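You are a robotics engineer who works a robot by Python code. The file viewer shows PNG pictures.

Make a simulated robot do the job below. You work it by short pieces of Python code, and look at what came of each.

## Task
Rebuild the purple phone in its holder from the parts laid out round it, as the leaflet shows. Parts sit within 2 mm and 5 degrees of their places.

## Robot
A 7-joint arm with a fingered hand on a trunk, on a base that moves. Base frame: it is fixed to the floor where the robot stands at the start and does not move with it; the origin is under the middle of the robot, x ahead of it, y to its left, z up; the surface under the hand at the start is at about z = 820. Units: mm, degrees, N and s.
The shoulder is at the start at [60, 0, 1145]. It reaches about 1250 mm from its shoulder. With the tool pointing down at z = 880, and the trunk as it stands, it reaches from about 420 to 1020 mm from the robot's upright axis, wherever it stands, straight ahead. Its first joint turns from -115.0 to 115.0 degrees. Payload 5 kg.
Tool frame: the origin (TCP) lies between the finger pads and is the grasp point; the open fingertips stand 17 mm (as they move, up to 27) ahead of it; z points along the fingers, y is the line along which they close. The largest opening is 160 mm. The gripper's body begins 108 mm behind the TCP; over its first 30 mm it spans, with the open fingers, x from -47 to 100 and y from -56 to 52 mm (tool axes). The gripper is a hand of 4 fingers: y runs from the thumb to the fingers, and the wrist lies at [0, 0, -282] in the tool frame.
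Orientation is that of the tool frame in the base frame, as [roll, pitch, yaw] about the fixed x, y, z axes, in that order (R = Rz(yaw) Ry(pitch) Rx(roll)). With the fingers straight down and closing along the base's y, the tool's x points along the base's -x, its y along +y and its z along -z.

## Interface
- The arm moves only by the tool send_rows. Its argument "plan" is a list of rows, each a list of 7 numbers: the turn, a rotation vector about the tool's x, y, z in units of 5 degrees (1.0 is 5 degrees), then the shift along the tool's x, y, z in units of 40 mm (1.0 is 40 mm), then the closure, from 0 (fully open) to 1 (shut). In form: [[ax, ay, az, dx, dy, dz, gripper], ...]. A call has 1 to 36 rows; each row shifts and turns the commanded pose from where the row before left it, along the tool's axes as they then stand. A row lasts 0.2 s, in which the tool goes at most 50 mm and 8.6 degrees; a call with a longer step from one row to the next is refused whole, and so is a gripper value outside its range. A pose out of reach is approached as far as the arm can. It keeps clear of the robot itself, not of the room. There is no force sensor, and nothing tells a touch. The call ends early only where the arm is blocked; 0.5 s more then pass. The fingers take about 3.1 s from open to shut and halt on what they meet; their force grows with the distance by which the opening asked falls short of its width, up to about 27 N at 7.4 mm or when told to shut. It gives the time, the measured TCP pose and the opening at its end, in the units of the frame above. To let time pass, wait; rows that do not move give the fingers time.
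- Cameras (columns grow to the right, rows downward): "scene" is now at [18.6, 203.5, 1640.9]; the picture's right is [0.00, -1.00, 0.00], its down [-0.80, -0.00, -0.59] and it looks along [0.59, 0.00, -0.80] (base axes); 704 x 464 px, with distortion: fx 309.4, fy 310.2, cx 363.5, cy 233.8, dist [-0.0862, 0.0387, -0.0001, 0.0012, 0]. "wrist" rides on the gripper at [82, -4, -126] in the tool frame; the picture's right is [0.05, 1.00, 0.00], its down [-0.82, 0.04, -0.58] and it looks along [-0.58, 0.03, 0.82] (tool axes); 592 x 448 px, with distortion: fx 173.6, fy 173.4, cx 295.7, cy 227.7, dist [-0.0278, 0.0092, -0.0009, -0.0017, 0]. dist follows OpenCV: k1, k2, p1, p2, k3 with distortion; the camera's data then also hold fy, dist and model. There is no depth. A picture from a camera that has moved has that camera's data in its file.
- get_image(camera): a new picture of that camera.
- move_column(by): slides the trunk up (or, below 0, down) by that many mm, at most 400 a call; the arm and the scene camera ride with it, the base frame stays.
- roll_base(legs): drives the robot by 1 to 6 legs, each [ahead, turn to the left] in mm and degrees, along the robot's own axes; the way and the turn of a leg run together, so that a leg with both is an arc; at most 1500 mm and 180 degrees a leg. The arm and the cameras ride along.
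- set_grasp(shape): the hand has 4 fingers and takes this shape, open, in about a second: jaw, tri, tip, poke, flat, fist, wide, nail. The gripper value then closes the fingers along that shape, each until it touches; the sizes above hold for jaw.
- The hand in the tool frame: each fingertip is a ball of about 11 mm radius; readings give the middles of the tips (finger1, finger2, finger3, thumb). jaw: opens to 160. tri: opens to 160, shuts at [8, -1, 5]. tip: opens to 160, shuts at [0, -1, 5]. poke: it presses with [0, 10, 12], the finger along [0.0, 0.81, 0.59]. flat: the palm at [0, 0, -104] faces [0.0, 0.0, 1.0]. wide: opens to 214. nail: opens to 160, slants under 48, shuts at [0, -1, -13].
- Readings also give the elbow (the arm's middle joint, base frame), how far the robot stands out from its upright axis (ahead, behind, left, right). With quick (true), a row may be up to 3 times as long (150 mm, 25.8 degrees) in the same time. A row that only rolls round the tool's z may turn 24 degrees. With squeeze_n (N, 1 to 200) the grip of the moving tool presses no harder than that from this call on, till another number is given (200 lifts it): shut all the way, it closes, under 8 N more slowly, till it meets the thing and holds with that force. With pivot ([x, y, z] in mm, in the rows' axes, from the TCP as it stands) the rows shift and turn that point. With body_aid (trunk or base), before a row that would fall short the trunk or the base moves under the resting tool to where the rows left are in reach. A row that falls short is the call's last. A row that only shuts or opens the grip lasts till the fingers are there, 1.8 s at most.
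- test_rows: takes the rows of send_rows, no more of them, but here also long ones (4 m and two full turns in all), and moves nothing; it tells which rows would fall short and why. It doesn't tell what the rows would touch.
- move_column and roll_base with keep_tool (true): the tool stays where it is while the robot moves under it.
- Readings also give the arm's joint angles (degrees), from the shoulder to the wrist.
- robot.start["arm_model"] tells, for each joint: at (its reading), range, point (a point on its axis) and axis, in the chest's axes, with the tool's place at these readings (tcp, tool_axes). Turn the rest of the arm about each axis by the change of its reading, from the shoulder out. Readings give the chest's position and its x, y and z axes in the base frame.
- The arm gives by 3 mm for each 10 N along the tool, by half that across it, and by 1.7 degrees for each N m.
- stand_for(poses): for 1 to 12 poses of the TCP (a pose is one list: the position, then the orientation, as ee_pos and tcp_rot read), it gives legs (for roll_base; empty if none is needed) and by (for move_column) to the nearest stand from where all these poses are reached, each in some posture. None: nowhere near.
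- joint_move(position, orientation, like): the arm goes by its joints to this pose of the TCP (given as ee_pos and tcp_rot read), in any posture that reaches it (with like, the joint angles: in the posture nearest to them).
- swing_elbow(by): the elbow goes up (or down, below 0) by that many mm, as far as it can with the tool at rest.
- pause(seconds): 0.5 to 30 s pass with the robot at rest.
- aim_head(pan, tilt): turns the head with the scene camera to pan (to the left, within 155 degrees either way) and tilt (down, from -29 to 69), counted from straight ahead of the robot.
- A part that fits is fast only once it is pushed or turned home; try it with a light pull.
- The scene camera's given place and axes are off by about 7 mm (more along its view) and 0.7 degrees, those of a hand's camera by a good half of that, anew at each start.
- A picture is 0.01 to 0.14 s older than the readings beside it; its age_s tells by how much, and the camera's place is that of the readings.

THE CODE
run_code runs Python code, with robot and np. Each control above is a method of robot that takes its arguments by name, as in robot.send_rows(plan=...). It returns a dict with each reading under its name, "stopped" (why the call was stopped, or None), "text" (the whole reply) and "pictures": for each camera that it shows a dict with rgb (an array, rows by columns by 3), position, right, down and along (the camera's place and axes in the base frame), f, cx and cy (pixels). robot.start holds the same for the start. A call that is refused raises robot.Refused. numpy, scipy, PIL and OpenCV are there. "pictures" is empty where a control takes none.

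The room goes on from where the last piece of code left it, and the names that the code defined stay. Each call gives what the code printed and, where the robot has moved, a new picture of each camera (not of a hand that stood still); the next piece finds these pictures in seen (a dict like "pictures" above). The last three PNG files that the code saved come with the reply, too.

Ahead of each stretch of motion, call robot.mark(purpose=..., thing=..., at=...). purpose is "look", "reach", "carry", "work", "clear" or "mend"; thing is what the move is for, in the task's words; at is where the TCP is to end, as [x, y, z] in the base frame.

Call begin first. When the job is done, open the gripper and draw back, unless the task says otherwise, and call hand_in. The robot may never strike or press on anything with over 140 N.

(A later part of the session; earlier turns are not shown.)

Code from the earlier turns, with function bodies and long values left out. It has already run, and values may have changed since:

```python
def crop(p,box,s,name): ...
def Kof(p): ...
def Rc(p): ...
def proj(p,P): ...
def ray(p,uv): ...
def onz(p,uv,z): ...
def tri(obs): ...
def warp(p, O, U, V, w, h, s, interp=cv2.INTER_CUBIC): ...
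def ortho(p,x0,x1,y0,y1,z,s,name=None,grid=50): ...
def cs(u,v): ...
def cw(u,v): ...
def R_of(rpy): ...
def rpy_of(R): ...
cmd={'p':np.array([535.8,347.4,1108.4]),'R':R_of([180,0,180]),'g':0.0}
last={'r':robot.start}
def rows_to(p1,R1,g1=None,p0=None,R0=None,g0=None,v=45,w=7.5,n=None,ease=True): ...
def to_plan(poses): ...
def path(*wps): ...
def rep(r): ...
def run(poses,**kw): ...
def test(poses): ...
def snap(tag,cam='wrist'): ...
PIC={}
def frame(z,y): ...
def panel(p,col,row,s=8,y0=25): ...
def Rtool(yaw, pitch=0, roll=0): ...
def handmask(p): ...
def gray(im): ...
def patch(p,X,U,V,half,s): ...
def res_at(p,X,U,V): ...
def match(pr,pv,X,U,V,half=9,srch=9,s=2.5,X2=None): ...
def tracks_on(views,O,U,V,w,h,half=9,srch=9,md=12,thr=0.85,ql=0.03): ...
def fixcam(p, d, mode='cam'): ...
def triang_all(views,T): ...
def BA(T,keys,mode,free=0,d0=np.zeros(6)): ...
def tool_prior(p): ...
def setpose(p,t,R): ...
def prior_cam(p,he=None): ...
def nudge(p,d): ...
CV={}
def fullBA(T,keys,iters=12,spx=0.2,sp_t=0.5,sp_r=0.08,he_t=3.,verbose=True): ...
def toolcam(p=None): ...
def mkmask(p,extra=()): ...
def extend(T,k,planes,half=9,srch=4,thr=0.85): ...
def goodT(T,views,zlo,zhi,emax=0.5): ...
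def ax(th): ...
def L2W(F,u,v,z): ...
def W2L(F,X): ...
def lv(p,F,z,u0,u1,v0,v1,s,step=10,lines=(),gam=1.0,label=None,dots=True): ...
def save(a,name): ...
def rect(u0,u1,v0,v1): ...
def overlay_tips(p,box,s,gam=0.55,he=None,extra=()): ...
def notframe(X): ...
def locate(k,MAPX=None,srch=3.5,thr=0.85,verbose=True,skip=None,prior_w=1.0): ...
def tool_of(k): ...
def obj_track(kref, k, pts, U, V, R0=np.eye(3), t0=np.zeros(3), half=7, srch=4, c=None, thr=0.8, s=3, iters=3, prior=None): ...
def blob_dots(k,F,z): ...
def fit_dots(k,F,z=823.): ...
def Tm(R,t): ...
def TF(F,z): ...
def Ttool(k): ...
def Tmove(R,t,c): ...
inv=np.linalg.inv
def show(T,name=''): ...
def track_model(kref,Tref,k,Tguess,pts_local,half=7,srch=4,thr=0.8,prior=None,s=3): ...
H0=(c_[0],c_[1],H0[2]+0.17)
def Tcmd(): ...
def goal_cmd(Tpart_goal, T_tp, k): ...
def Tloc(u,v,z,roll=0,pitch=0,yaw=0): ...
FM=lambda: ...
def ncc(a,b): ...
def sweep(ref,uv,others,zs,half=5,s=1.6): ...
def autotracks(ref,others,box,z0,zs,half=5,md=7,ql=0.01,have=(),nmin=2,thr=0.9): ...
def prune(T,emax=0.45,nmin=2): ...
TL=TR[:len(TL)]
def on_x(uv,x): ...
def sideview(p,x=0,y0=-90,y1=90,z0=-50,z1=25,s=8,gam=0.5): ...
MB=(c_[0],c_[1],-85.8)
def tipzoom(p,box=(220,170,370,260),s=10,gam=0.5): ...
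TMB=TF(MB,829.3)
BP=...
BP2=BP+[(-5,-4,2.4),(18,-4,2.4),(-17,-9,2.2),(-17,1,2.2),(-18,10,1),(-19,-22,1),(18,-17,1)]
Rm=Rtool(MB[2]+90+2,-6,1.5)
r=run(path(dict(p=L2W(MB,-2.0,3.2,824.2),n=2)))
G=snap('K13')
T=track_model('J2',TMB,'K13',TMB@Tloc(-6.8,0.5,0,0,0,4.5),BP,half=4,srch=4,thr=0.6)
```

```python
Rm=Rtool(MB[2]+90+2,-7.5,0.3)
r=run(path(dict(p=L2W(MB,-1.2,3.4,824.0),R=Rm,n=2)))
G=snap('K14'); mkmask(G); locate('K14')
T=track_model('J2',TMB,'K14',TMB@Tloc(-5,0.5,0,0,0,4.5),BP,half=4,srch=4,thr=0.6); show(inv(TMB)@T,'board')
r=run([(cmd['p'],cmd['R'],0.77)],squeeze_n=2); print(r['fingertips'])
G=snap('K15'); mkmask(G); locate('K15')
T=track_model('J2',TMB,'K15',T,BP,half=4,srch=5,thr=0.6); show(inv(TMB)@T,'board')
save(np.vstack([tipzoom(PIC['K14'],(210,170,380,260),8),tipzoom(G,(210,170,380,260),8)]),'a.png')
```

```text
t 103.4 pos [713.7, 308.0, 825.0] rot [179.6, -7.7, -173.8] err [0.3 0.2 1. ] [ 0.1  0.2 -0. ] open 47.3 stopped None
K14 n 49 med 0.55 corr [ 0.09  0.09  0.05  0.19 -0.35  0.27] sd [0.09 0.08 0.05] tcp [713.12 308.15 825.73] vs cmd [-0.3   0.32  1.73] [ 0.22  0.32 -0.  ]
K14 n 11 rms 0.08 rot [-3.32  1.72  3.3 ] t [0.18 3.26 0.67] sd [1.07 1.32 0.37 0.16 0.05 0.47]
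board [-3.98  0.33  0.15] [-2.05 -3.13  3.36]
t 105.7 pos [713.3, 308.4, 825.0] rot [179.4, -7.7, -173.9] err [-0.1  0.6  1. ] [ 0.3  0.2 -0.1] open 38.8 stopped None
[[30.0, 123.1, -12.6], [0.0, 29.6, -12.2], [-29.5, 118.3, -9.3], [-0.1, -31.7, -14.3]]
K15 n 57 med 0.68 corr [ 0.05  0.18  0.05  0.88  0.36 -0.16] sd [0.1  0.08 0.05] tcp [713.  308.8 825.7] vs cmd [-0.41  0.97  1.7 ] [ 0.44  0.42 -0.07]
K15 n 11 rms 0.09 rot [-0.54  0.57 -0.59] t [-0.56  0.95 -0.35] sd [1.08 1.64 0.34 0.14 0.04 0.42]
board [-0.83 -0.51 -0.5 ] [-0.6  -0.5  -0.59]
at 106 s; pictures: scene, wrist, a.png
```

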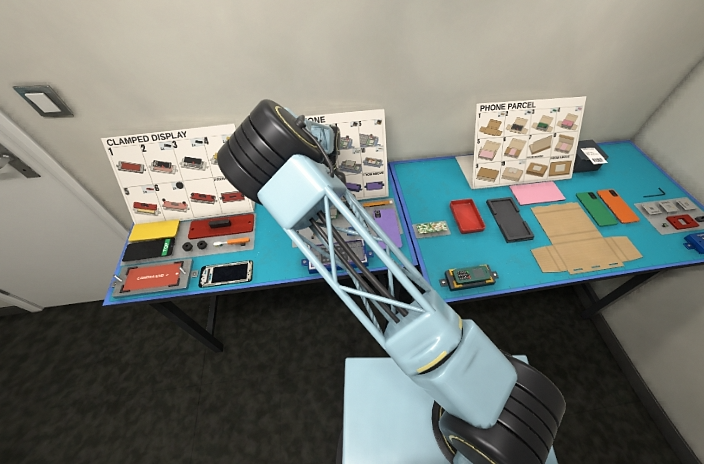

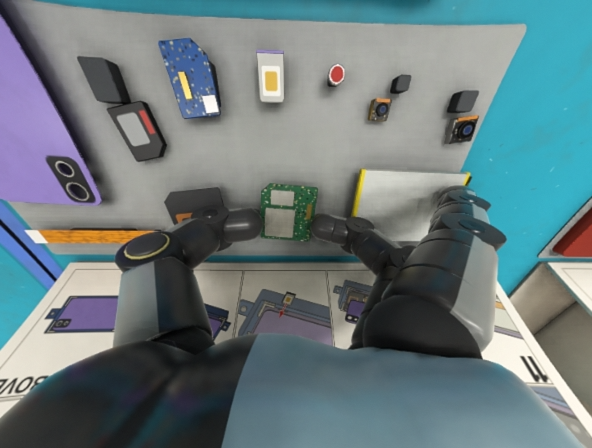

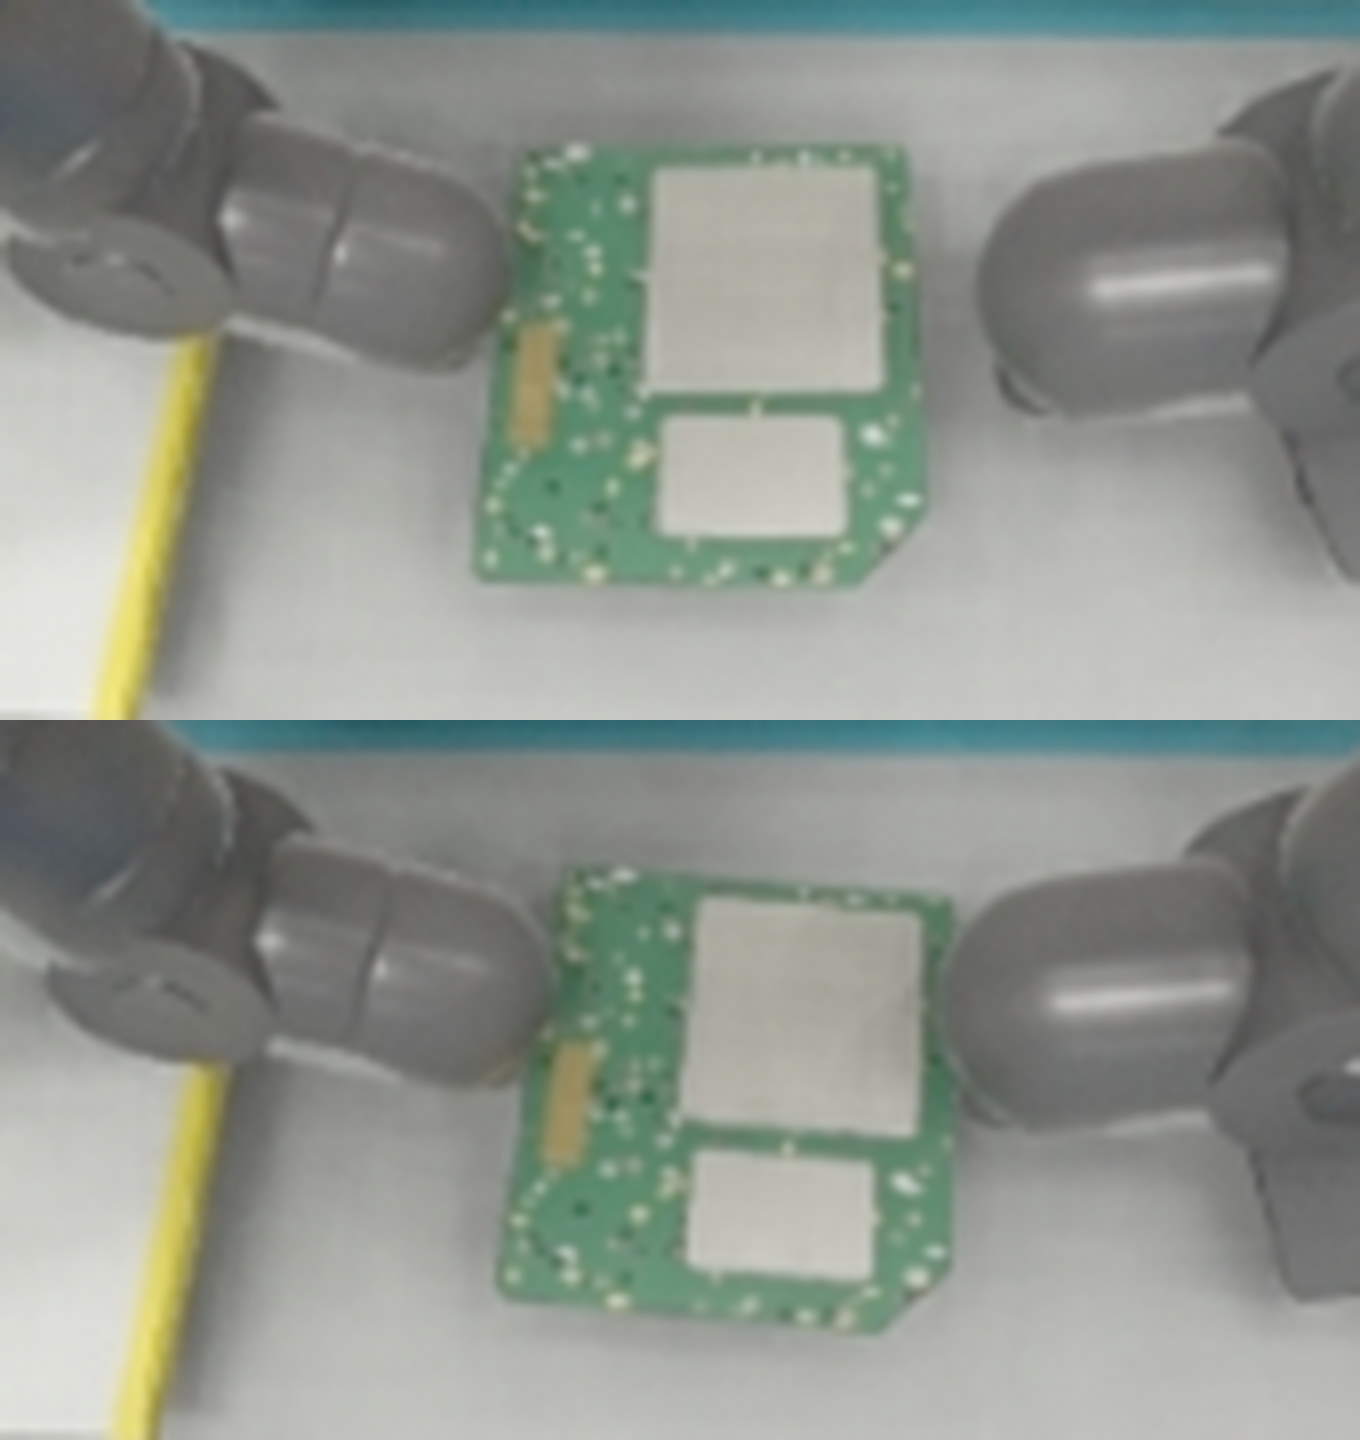

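```python
robot.mark(purpose='carry',thing='green board',at=[float(x) for x in L2W(H0,58,-11,856)])
p0=cmd['p'].copy()
r=run([(p0,cmd['R'],0.87)]+[(p0+[0,0,z],cmd['R'],0.87) for z in (0.8,1.6,2.4,3.2,4.0,5.0,6.5,9,13,18)],squeeze_n=5); print(r['fingertips'])
G=snap('K16'); mkmask(G); locate('K16')
T=track_model('J2',TMB,'K16',TMB@Tloc(0,0,13,-5,0,0),BP,half=4,srch=6,thr=0.6); show(inv(TMB)@T,'board'); show(inv(Ttool('K16'))@T,'in tool')
save(tipzoom(G,(210,170,380,260),8),'a.png')
```

```text
t 108.9 pos [713.4, 308.4, 841.9] rot [179.6, -7.6, -173.9] err [-0.   0.6 -0.1] [ 0.1  0.1 -0.1] open 21.5 stopped None
[[30.0, 100.9, 1.4], [0.0, 18.7, -13.5], [-30.3, 100.1, 2.2], [-0.3, -22.1, -14.9]]
K16 n 56 med 0.39 corr [ 0.09  0.09  0.04 -0.51 -0.58  0.71] sd [0.13 0.11 0.06] tcp [712.64 307.78 842.73] vs cmd [-0.78 -0.05  0.73] [ 0.21  0.26 -0.07]
code30:17: RuntimeWarning: invalid value encountered in sqrt
  sd=np.sqrt(np.diag(np.linalg.inv(sol.jac.T@sol.jac)))
K16 n 2 rms 0.0 rot [-52.66 -21.27  -0.97] t [-18.59   2.83  66.86] sd [        nan 33879037.21 22384474.18         nan  3126969.33         nan]
board [ -4.66 -18.57  71.32] [ 25.66 -52.59 -13.9 ]
in tool [ 28.66   4.69 -54.49] [-142.38   50.37  -64.81]
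at 109 s; pictures: scene, wrist, a.png
```

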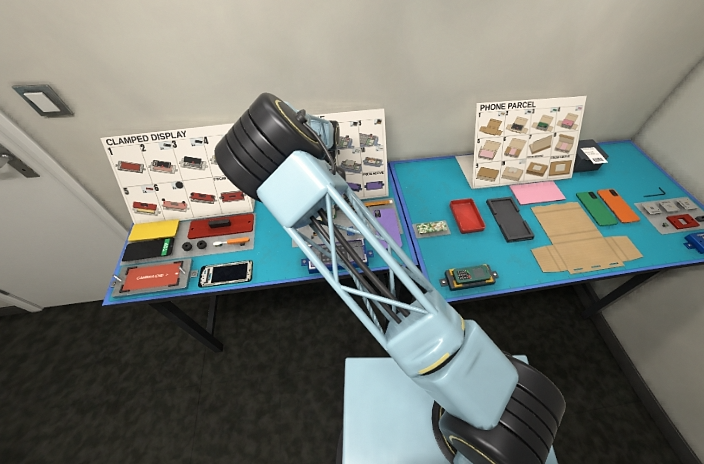

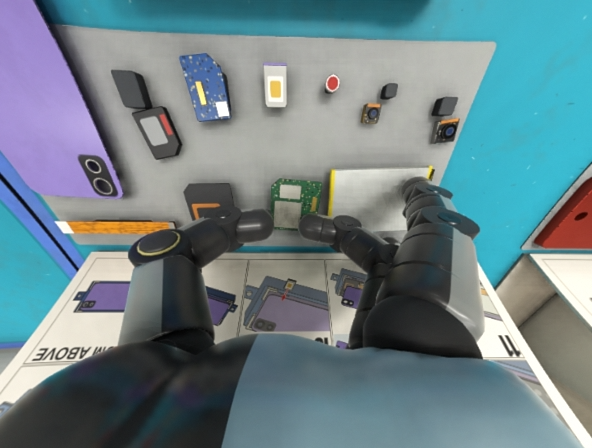

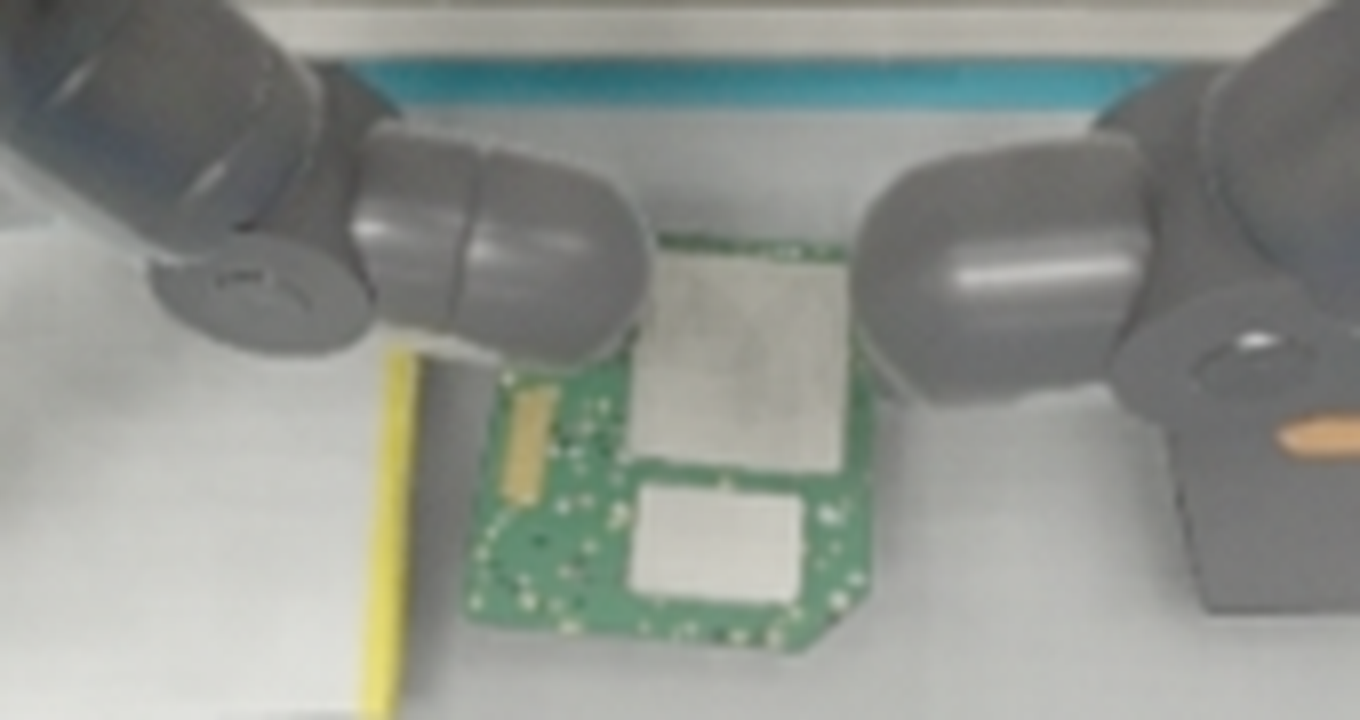

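```python
T=track_model('J2',TMB,'K16',TMB@Tloc(-4,-0.5,0,0,0,-1),BP,half=4,srch=5,thr=0.6); show(inv(TMB)@T,'board')
save(np.vstack([lv('K16',MB,834.3,-140,110,-55,45,6,step=10)]),'b.png')
```

```text
K16 n 11 rms 0.13 rot [-3.15  4.5  -0.79] t [-2.28  5.72  1.02] sd [1.24 1.64 0.39 0.2  0.06 0.68]
board [-5.57 -2.03 -0.17] [-4.7  -2.84 -0.68]
at 109 s; pictures: b.png
```

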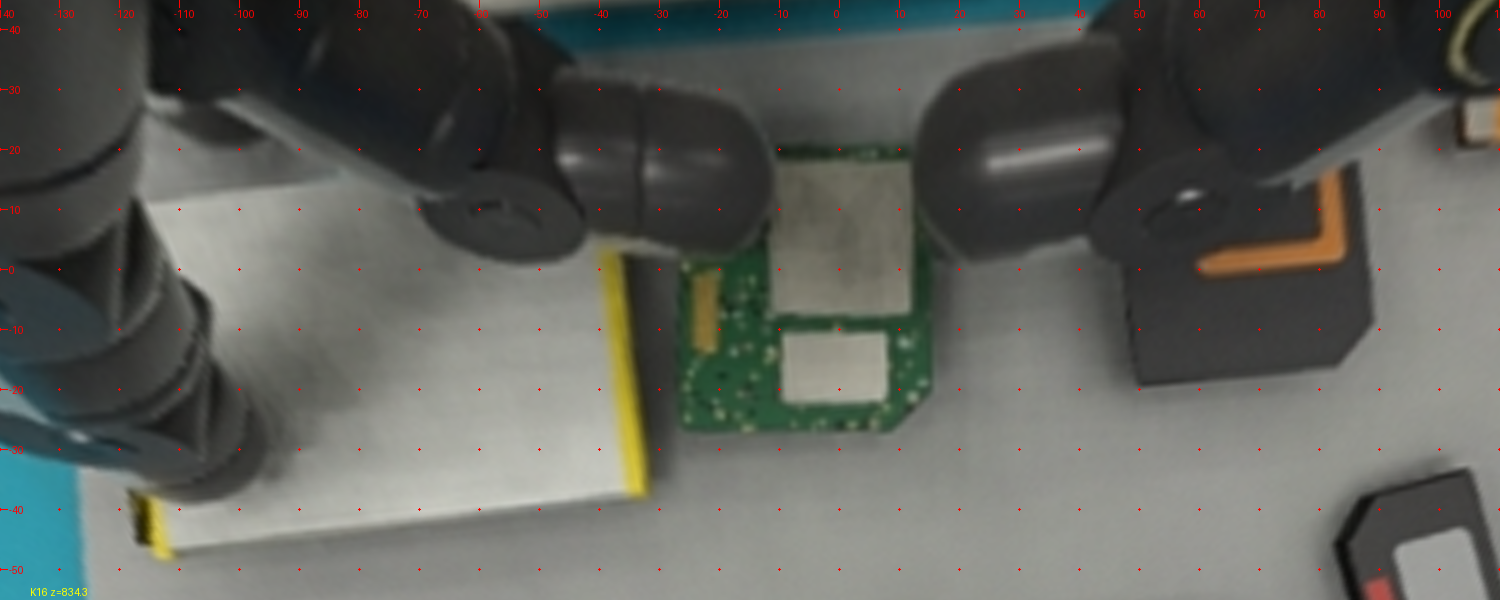

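```python
Rm=Rtool(MB[2]+90+7,0,5)
FB=(*L2W(MB,-34.5,-8.5,0)[:2],MB[2]+7)
robot.mark(purpose='mend',thing='battery',at=[float(x) for x in L2W(FB,-51,0,834.6)])
r=run(path(dict(p=cmd['p']+[0,0,3],g=0.78,n=1),dict(p=L2W(FB,-21,0,845),R=Rm,g=0.73,n=4),dict(p=L2W(FB,-23,0,834.6),n=2),dict(p=L2W(FB,-51,0,834.6),n=4)))
robot.mark(purpose='reach',thing='green board',at=[float(x) for x in L2W(MB,-7,-1.5,840)])
r=run(path(dict(p=L2W(FB,-47,0,846),n=2),dict(p=L2W(MB,-7,-3,868),R=Rtool(MB[2]+90),n=3)))
r=robot.set_grasp(shape='tip'); last['r']=r; cmd['g']=0
r=run([(cmd['p']+[0,0,-1.5*i],cmd['R'],0.68) for i in range(1,9)]); print(r['fingertips'])
G=snap('L1'); mkmask(G); locate('L1')
T=track_model('J2',TMB,'L1',TMB@Tloc(-5.5,-2,0,0,0,-1),BP2,half=4,srch=5,thr=0.6); show(inv(TMB)@T,'board')
save(np.vstack([lv('L1',MB,831,-150,100,-55,45,6,step=10)]),'b.png')
save(overlay_tips(G,(200,150,400,280),7,gam=0.5),'a.png')
```

```text
t 112.0 pos [689.4, 390.1, 834.0] rot [175.2, 0.0, -169.0] err [ 0.2 -0.1 -0.6] [-0.2 -0.  -0.2] open 40.3 stopped None
t 113.7 pos [706.7, 312.4, 867.3] rot [179.9, -0.2, -176.0] err [ 0.1 -0.7 -0.7] [ 0.1  0.2 -0.2] open 40.3 stopped None
t 116.7 pos [705.1, 313.0, 855.4] rot [180.0, -0.1, -176.0] err [-1.5 -0.1 -0.6] [-0.   0.1 -0.2] open 61.5 stopped None
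[[30.0, 121.1, -10.5], [-0.4, 36.5, 6.2], [-30.0, 124.3, -14.1], [0.5, -48.4, 3.9]]
L1 n 62 med 0.27 corr [ 0.11  0.    0.15  0.34 -0.46  0.21] sd [0.11 0.1  0.07] tcp [705.94 313.07 856.93] vs cmd [-0.67 -0.07  0.93] [ 0.17  0.16 -0.02]
L1 n 18 rms 0.09 rot [-0.65  1.05 -0.5 ] t [-2.    5.65  0.09] sd [0.68 0.69 0.26 0.2  0.04 0.43]
board [-5.66 -1.63 -0.1 ] [-1.09 -0.57 -0.49]
at 117 s; pictures: scene, wrist, b.png, a.png
```

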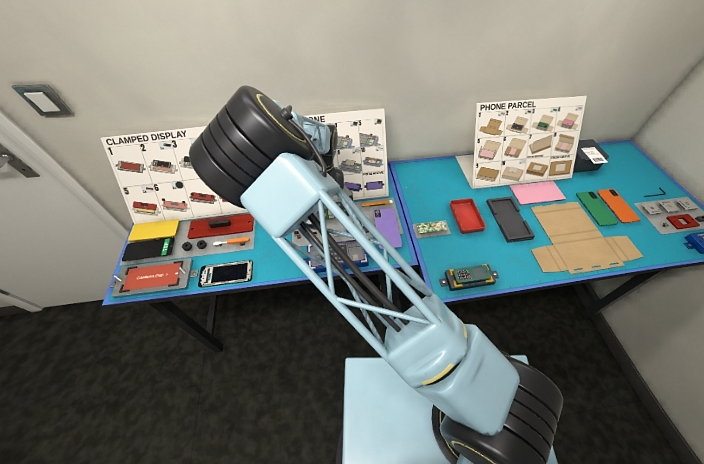

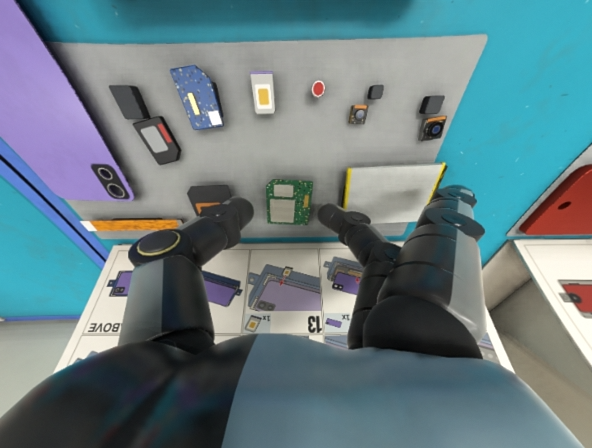

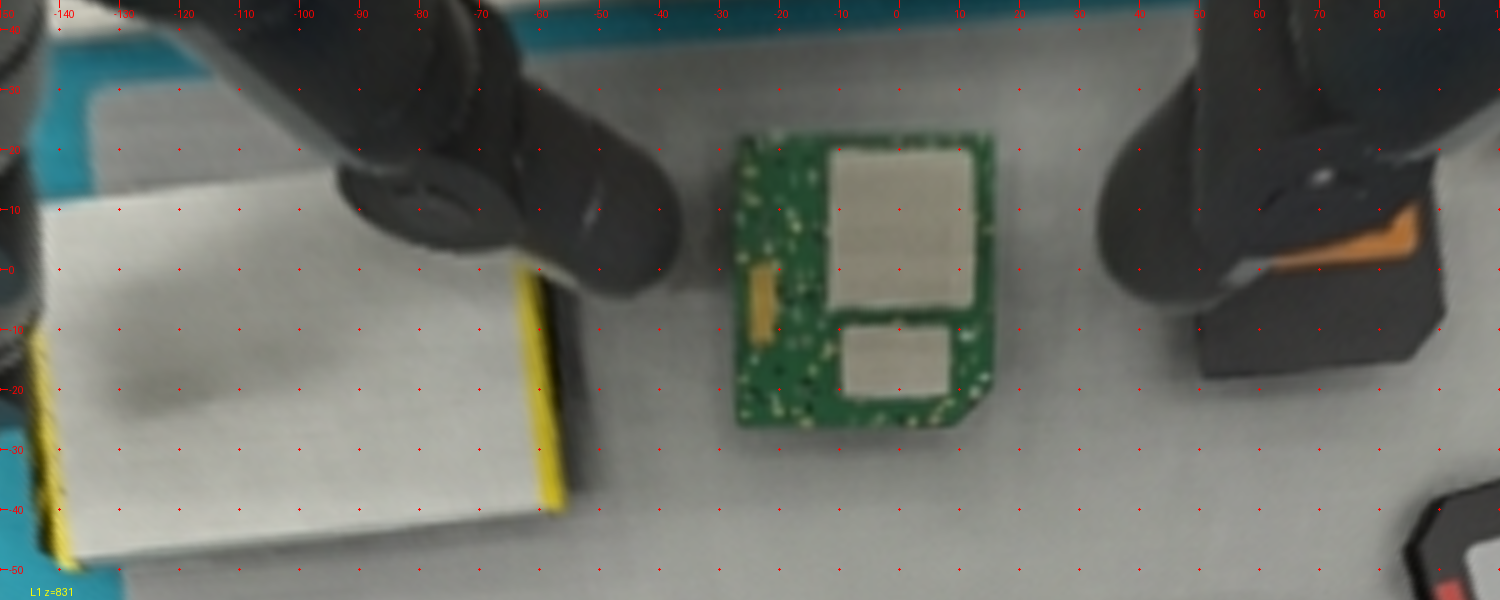

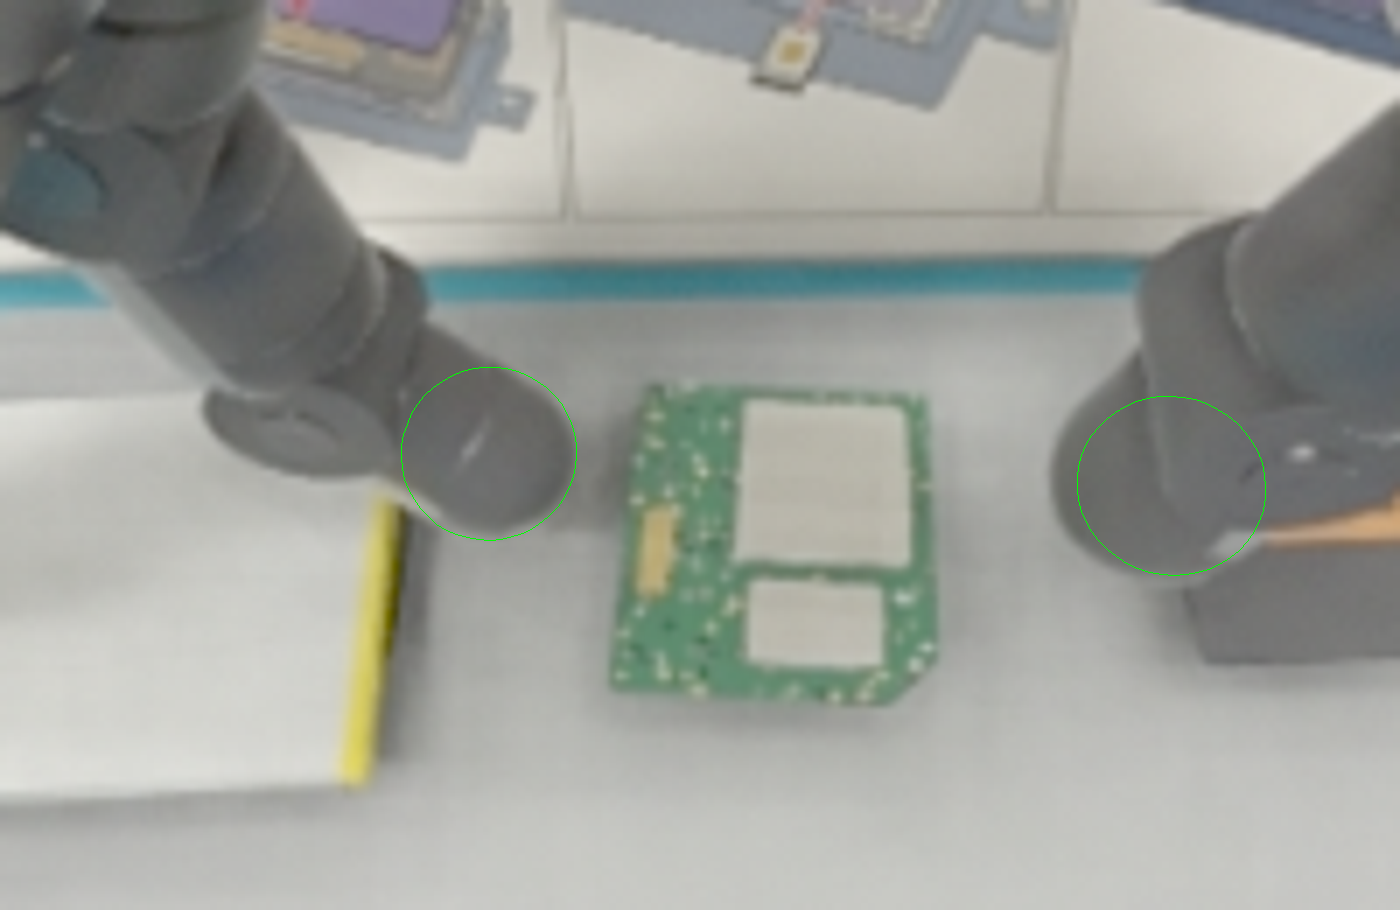

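```python
MB1=(*L2W(MB,-5.7,-1.4,0)[:2],MB[2]-0.5)
r=run(path(dict(p=L2W(MB1,0,0.6,846),R=Rtool(MB1[2]+90),g=0.70,n=2),dict(p=L2W(MB1,0,0.6,838.3),n=3))); print(r['fingertips'])
G=snap('L2'); mkmask(G); locate('L2')
T=track_model('J2',TMB,'L2',T,BP,half=4,srch=5,thr=0.6); show(inv(TMB)@T,'board')
save(tipzoom(G,(210,170,380,260),8),'a.png')
```

```text
t 118.6 pos [708.6, 311.7, 840.8] rot [-179.9, -0.1, -176.5] err [-0.3 -0.3  2.5] [-0.1  0.1 -0.2] open 48.8 stopped None
[[29.9, 121.9, -12.8], [-0.4, 34.7, 6.3], [-29.9, 123.0, -12.9], [-0.2, -37.0, 3.9]]
L2 n 57 med 0.34 corr [ 0.13  0.11  0.1  -0.42  0.22 -0.49] sd [0.1  0.1  0.05] tcp [708.05 312.2  840.63] vs cmd [-0.85  0.2   2.33] [ 0.01  0.28 -0.06]
L2 n 11 rms 0.07 rot [-0.9  1.5 -0.4] t [-1.79  5.69 -0.36] sd [0.92 1.14 0.42 0.24 0.04 0.5 ]
board [-5.68 -1.42 -0.75] [-1.56 -0.8  -0.39]
at 119 s; pictures: scene, wrist, a.png
```

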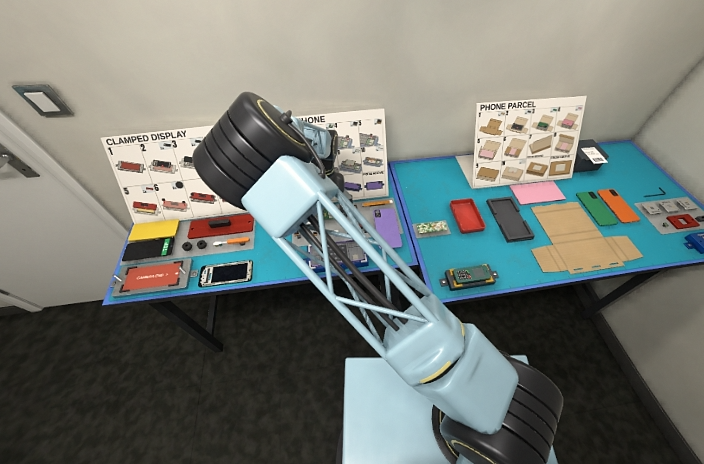

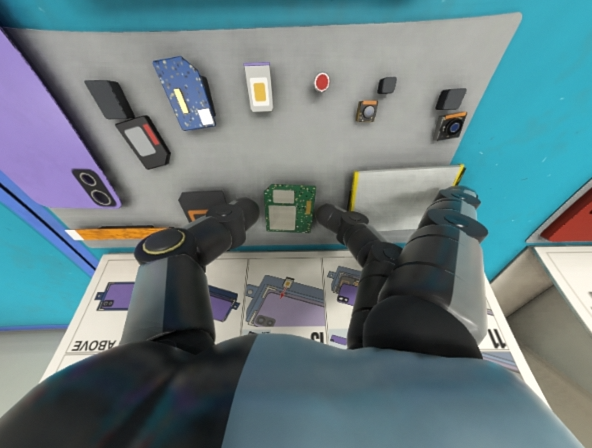

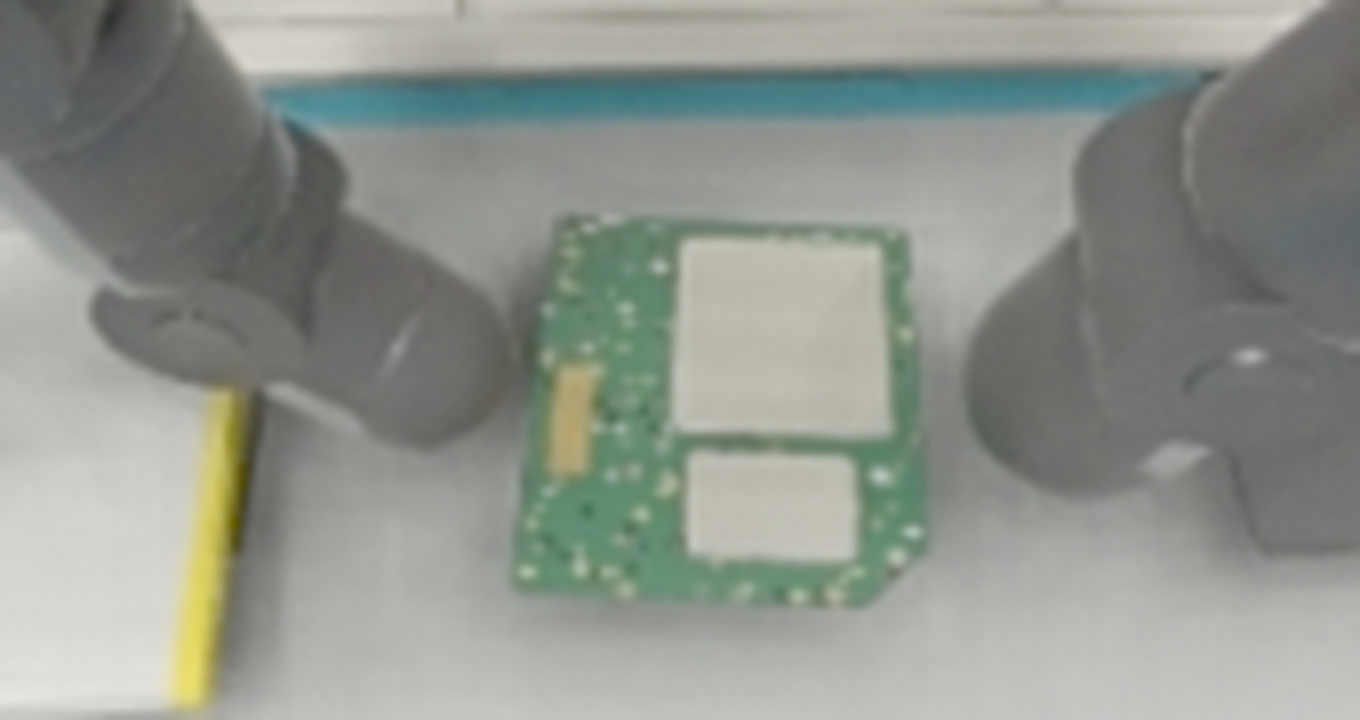

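```python
XL=np.array([X for X,o in TL if len(o)>=3]); cL=np.median(XL,0)
for it in range(5):
    u_,s_,vt=np.linalg.svd(XL-XL.mean(0)); nLf=vt[2]*np.sign(vt[2][2]); cL=XL.mean(0); d=(XL-cL)@nLf; XL=XL[np.abs(d)<max(2*d.std(),0.6)]
print(nLf,cL,d.std())
def clear_leaf(p,R,tips=((30,124,-14),(-30,124,-14),(-30,100,2),(-30,95,-60),(0,-85,-45),(-47,-56,-108),(-47,52,-108),(-47,0,-140))):
    return [round(float((p+R@np.array(t)-cL)@nLf),1) for t in tips]
for yw in (0,6,10):
    print(yw,clear_leaf(L2W(MB1,0,17,840.6),Rtool(MB1[2]+90+yw)))
```

```text
[-0.85637432 -0.1288168   0.50002926] [820.68380179 317.93908325 923.94588391] 0.23752073250291847
0 [64.5, 12.7, 6.4, 37.8, 69.4, 58.2, 50.3, 70.1]
6 [75.8, 23.8, 15.4, 46.3, 61.7, 53.0, 54.9, 70.0]
10 [83.2, 31.4, 21.6, 52.2, 56.6, 49.8, 58.2, 70.1]
at 119 s; pictures: none, as the robot has not moved
```

```python
Rm=Rtool(MB1[2]+90+5.5)
robot.mark(purpose='mend',thing='green board',at=[float(x) for x in L2W(MB1,4,-1.5,840.4)])
r=run(path(dict(p=L2W(MB1,0,4,841.3),n=1),dict(p=L2W(MB1,0,17.2,840.4),R=Rm,n=2))+[(L2W(MB1,0,17.2,840.4),Rm,0.765)],squeeze_n=3); print(r['fingertips'])
G=snap('L3'); mkmask(G); locate('L3')
T=track_model('J2',TMB,'L3',T,BP,half=4,srch=5,thr=0.6); show(inv(TMB)@T,'board')
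r=run(path(dict(p=L2W(MB1,4,-1.2,840.4),n=4))); print(r['fingertips'])
G=snap('L4'); mkmask(G); locate('L4')
save(np.vstack([lv('L3',MB,831,-60,60,-55,35,7,step=10),lv('L4',MB,831,-60,60,-55,35,7,step=10)]),'b.png')
```

```text
t 120.7 pos [724.5, 311.6, 839.4] rot [-179.8, -0.1, -170.9] err [-1.  -1.5 -1. ] [-0.2  0.1 -0.1] open 41.0 stopped None
[[30.0, 117.7, -9.2], [-0.9, 30.2, 6.5], [-30.2, 112.9, -4.8], [0.8, -31.8, 4.1]]
L3 n 53 med 0.25 corr [ 0.03 -0.03  0.06  0.41  0.64  0.61] sd [0.09 0.08 0.06] tcp [724.45 312.82 840.96] vs cmd [-1.02 -0.26  0.56] [-0.15  0.17 -0.02]
L3 n 11 rms 0.1 rot [-0.39  2.67 -0.36] t [-2.06  4.56 -0.05] sd [1.04 1.29 0.36 0.17 0.05 0.48]
board [-4.6  -1.81 -0.73] [-2.7  -0.2  -0.36]
t 122.2 pos [706.7, 307.9, 840.9] rot [-179.8, -0.1, -170.9] err [-0.7  0.   0.5] [-0.2  0.1 -0.1] open 40.5 stopped None
[[30.1, 112.0, -5.8], [-0.9, 30.2, 6.5], [-30.7, 110.7, -3.2], [0.6, -30.5, 3.9]]
L4 n 60 med 0.29 corr [ 0.05  0.06  0.07  0.52 -0.03  0.12] sd [0.1  0.1  0.07] tcp [706.65 308.21 841.6 ] vs cmd [-0.71  0.32  1.2 ] [-0.1   0.19 -0.01]
at 122 s; pictures: scene, wrist, b.png
```

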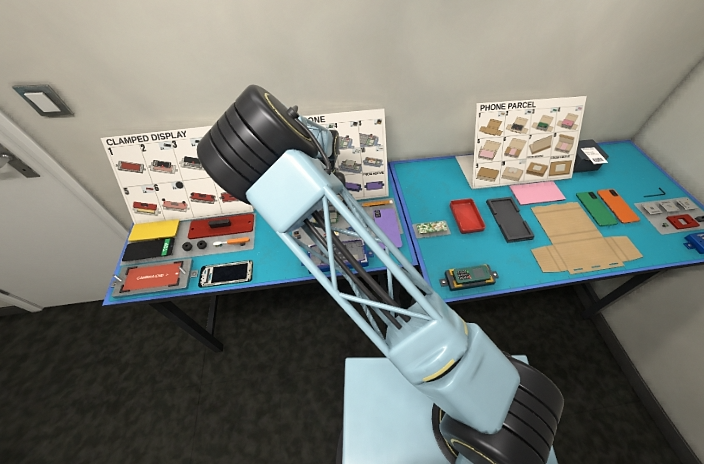

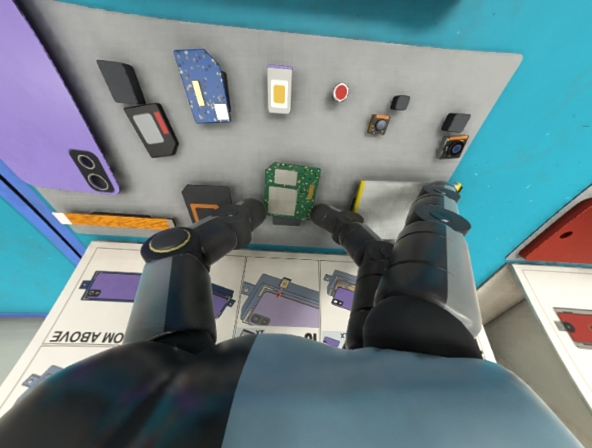

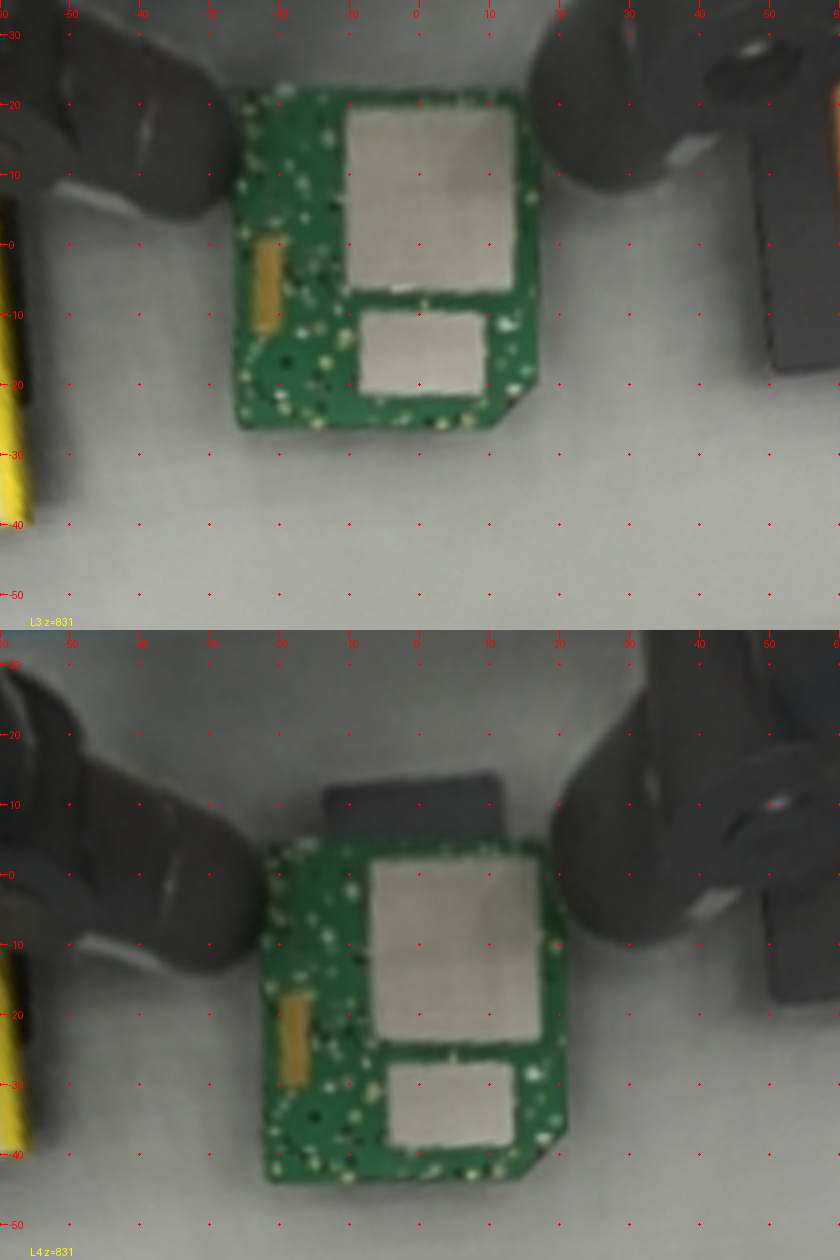

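```python
r=run([(cmd['p'],cmd['R'],0.69),(L2W(MB1,4.7,-2.2,839.6),Rtool(MB1[2]+90+1),0.69)]); print(r['fingertips'])
G=snap('L5'); mkmask(G); locate('L5')
T=track_model('J2',TMB,'L5',TMB@Tloc(-0.7,-19.3,-1,16,0,0),BP2,half=4,srch=5,thr=0.6); show(inv(TMB)@T,'board'); show(inv(Ttool('L5'))@T,'in tool')
save(tipzoom(G,(210,150,380,250),8),'a.png')
```

```text
t 123.9 pos [706.2, 307.7, 839.5] rot [-179.9, -0.1, -175.2] err [-0.2  0.6 -0.1] [-0.1  0.1  0.1] open 48.4 stopped None
[[30.2, 118.5, -9.6], [-0.7, 34.1, 5.7], [-29.5, 114.9, -6.6], [0.0, -36.0, 3.9]]
L5 n 58 med 0.3 corr [0.09 0.14 0.06 0.17 0.06 0.39] sd [0.09 0.08 0.04] tcp [705.71 307.53 840.38] vs cmd [-0.7   0.4   0.78] [-0.03  0.27  0.16]
L5 n 18 rms 0.21 rot [  2.25 -11.79   0.84] t [-19.36  -0.61  -4.02] sd [1.36 1.67 0.32 0.15 0.05 0.4 ]
board [ -0.98 -19.23  -1.66] [11.94  1.28  0.98]
in tool [14.86 -0.32 12.81] [-167.79   -1.29  -90.33]
at 124 s; pictures: scene, wrist, a.png
```

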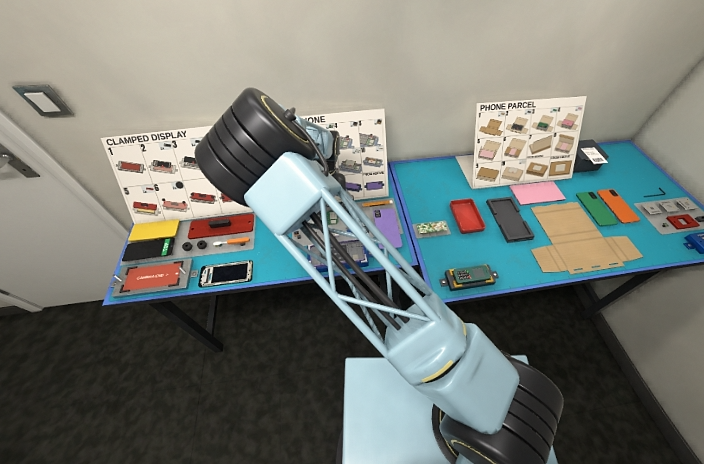

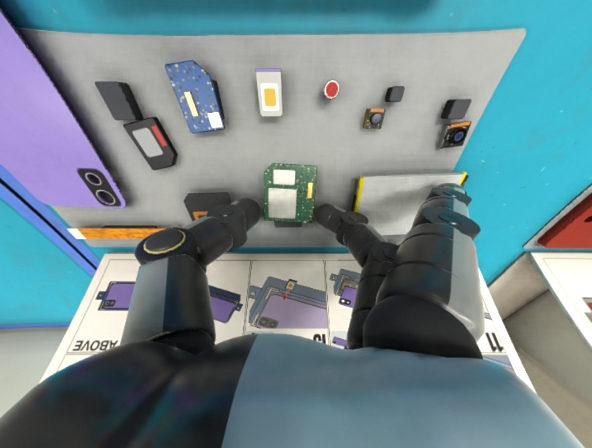

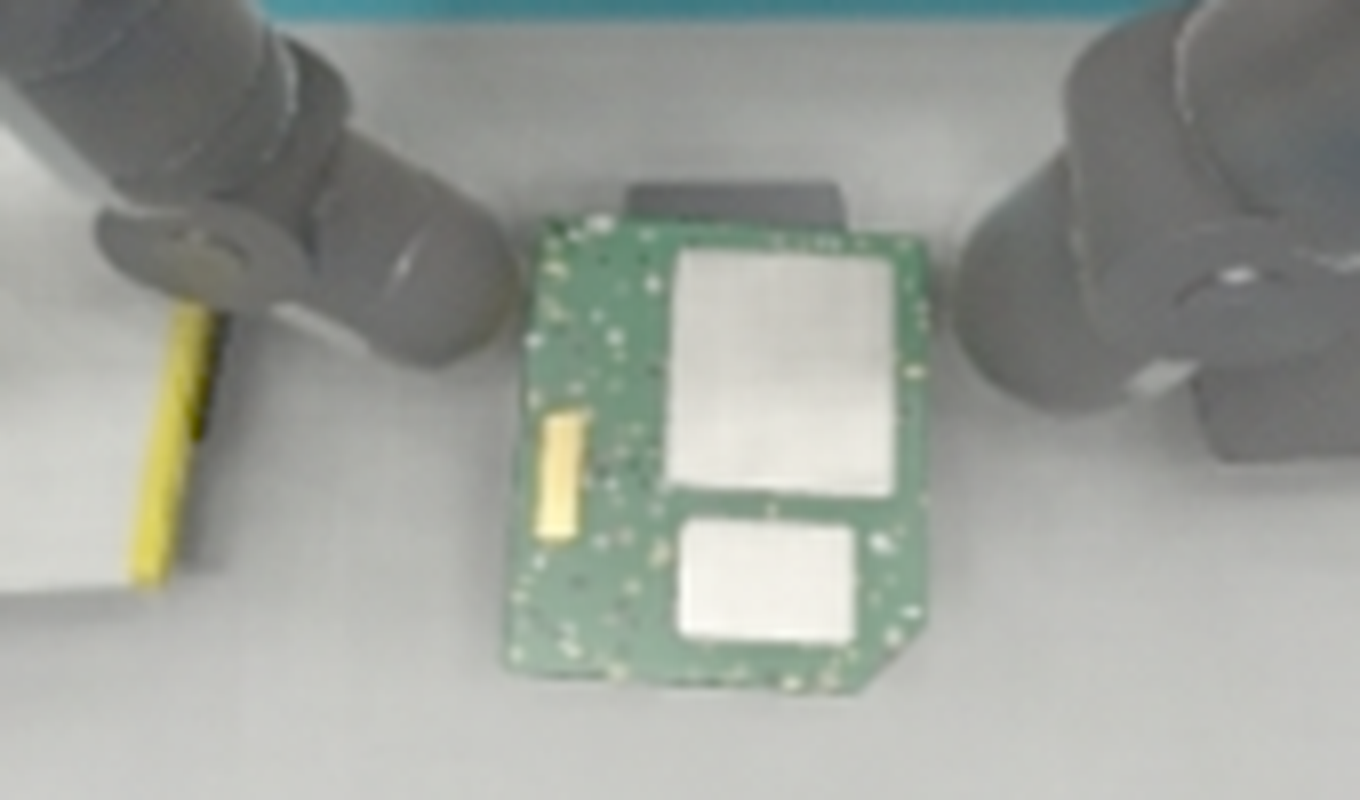

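```python
print(cmd)
print(list(CV.keys()))
from PIL import Image
r=robot.get_image(camera='wrist')
Image.fromarray(r['pictures']['wrist']['rgb']).resize((1184,896),Image.LANCZOS).save('w.png')
print(r['text'][:1500])
```

```text
{'p': array([706.41042513, 307.13055269, 839.6       ]), 'R': array([[-0.99663739, -0.08193851,  0.        ],
       [-0.08193851,  0.99663739,  0.        ],
       [ 0.        ,  0.        , -1.        ]]), 'g': 0.69}
['W0', 'A', 'B', 'C', 'D', 'E', 'F1', 'F2', 'F3', 'G', 'F4', 'G2', 'F5', 'F6', 'G3', 'G3b', 'G4', 'G5', 'G6', 'G7', 'G8', 'G9', 'G10', 'G11', 'H1', 'H2', 'H3', 'H4', 'H5', 'H6', 'I2', 'I1', 'J1', 'J1b', 'J2', 'J3', 'J4', 'J5', 'J6', 'J7', 'K1', 'K2', 'K3', 'K4', 'K5', 'K6', 'K7', 'K8', 'K9', 'K10', 'K11', 'K12', 'K13', 'K14', 'K15', 'K16', 'L1', 'L2', 'L3', 'L4', 'L5']
taken
at 124 s; pictures: w.png
```

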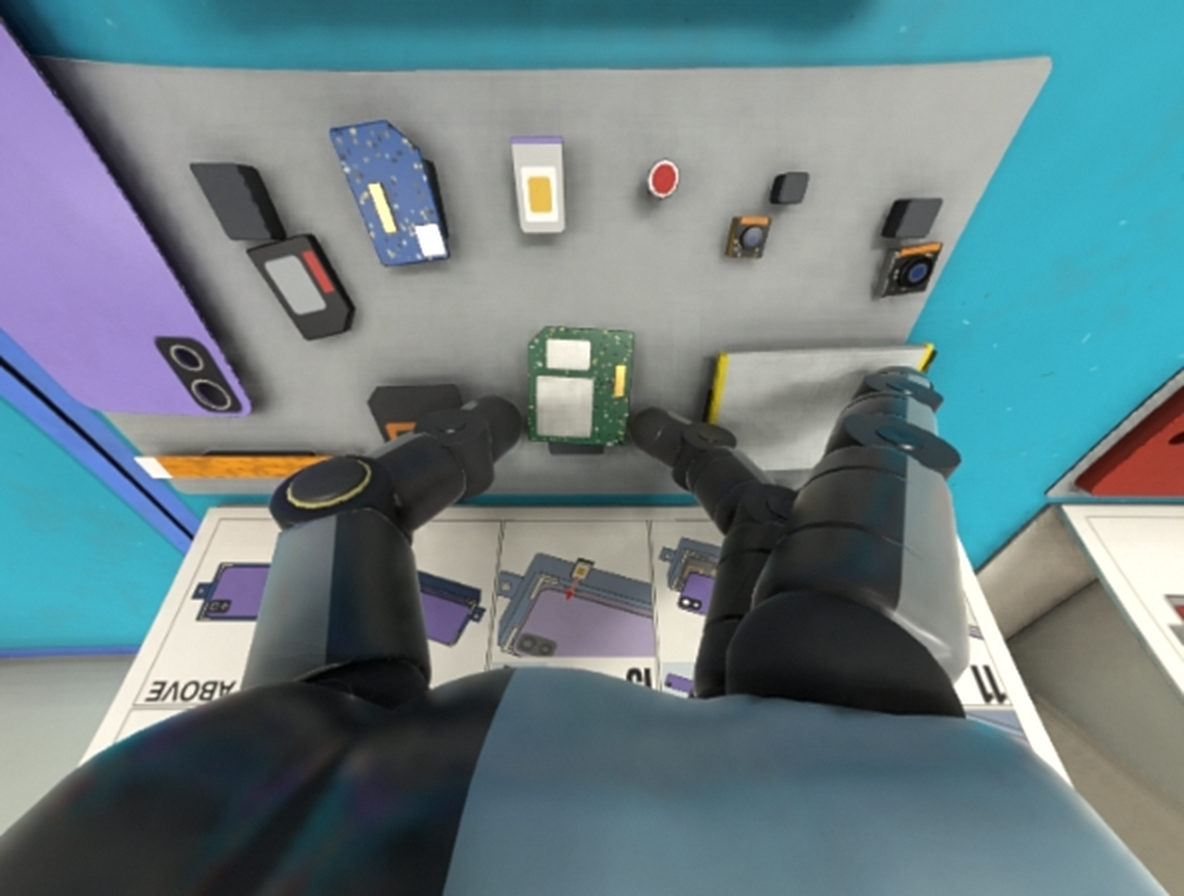

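```python
r=last['r']
print(r['text'][:1800])
print([k for k in r.keys()])
print(TMB, BP[:5], len(BP), len(BP2))
show(inv(TMB)@T,'board in MB')
show(inv(Ttool('L5'))@T,'board in tool')
```

```text
t: 123.9
ee_pos: [706.2, 307.7, 839.5]
tcp_rot: [-179.9, -0.1, -175.2]
opening: 48.4
shape: tip
fingertips: [[30.2, 118.5, -9.6], [-0.7, 34.1, 5.7], [-29.5, 114.9, -6.6], [0.0, -36.0, 3.9]]
joint angles: [-54.3, 56.0, -43.0, 94.4, -132.2, -49.8, 76.4]
elbow: [334.4, 330.7, 1400.0]
joints allow a turn about the tool's z of: [110.0, -270.0]
trunk travel left (down, up): [-500.0, 490.0]
robot x, y, heading: [-4.6, -0.4, -0.1]
stands out: [766.0, 310.0, 440.0, 350.0]
chest position: [1.0, -0.5, 1145.1]
chest axes: [[1.0, 0.0, -0.0001], [0.0, 1.0, -0.0002], [0.0001, 0.0002, 1.0]]
head pan, tilt: [0.0, 53.5]
['stopped', 'text', 't', 'ee_pos', 'tcp_rot', 'opening', 'shape', 'fingertips', 'joint angles', 'elbow', "joints allow a turn about the tool's z of", 'trunk travel left (down, up)', 'robot x, y, heading', 'stands out', 'chest position', 'chest axes', 'head pan, tilt', 'pictures']
[[ 7.32381971e-02  9.97314477e-01  0.00000000e+00  7.10116236e+02]
 [-9.97314477e-01  7.32381971e-02 -0.00000000e+00  3.06380568e+02]
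 [-0.00000000e+00  0.00000000e+00  1.00000000e+00  8.29300000e+02]
 [ 0.00000000e+00  0.00000000e+00  0.00000000e+00  1.00000000e+00]] [(-15, -18, 1.0), (-8, -19, 1.0), (-16, -8, 1.0), (-9, -10, 1.0), (16, -12, 1.0)] 11 18
board in MB [ -0.98 -19.23  -1.66] [11.94  1.28  0.98]
board in tool [14.86 -0.32 12.81] [-167.79   -1.29  -90.33]
at 124 s; pictures: none, as the robot has not moved
```

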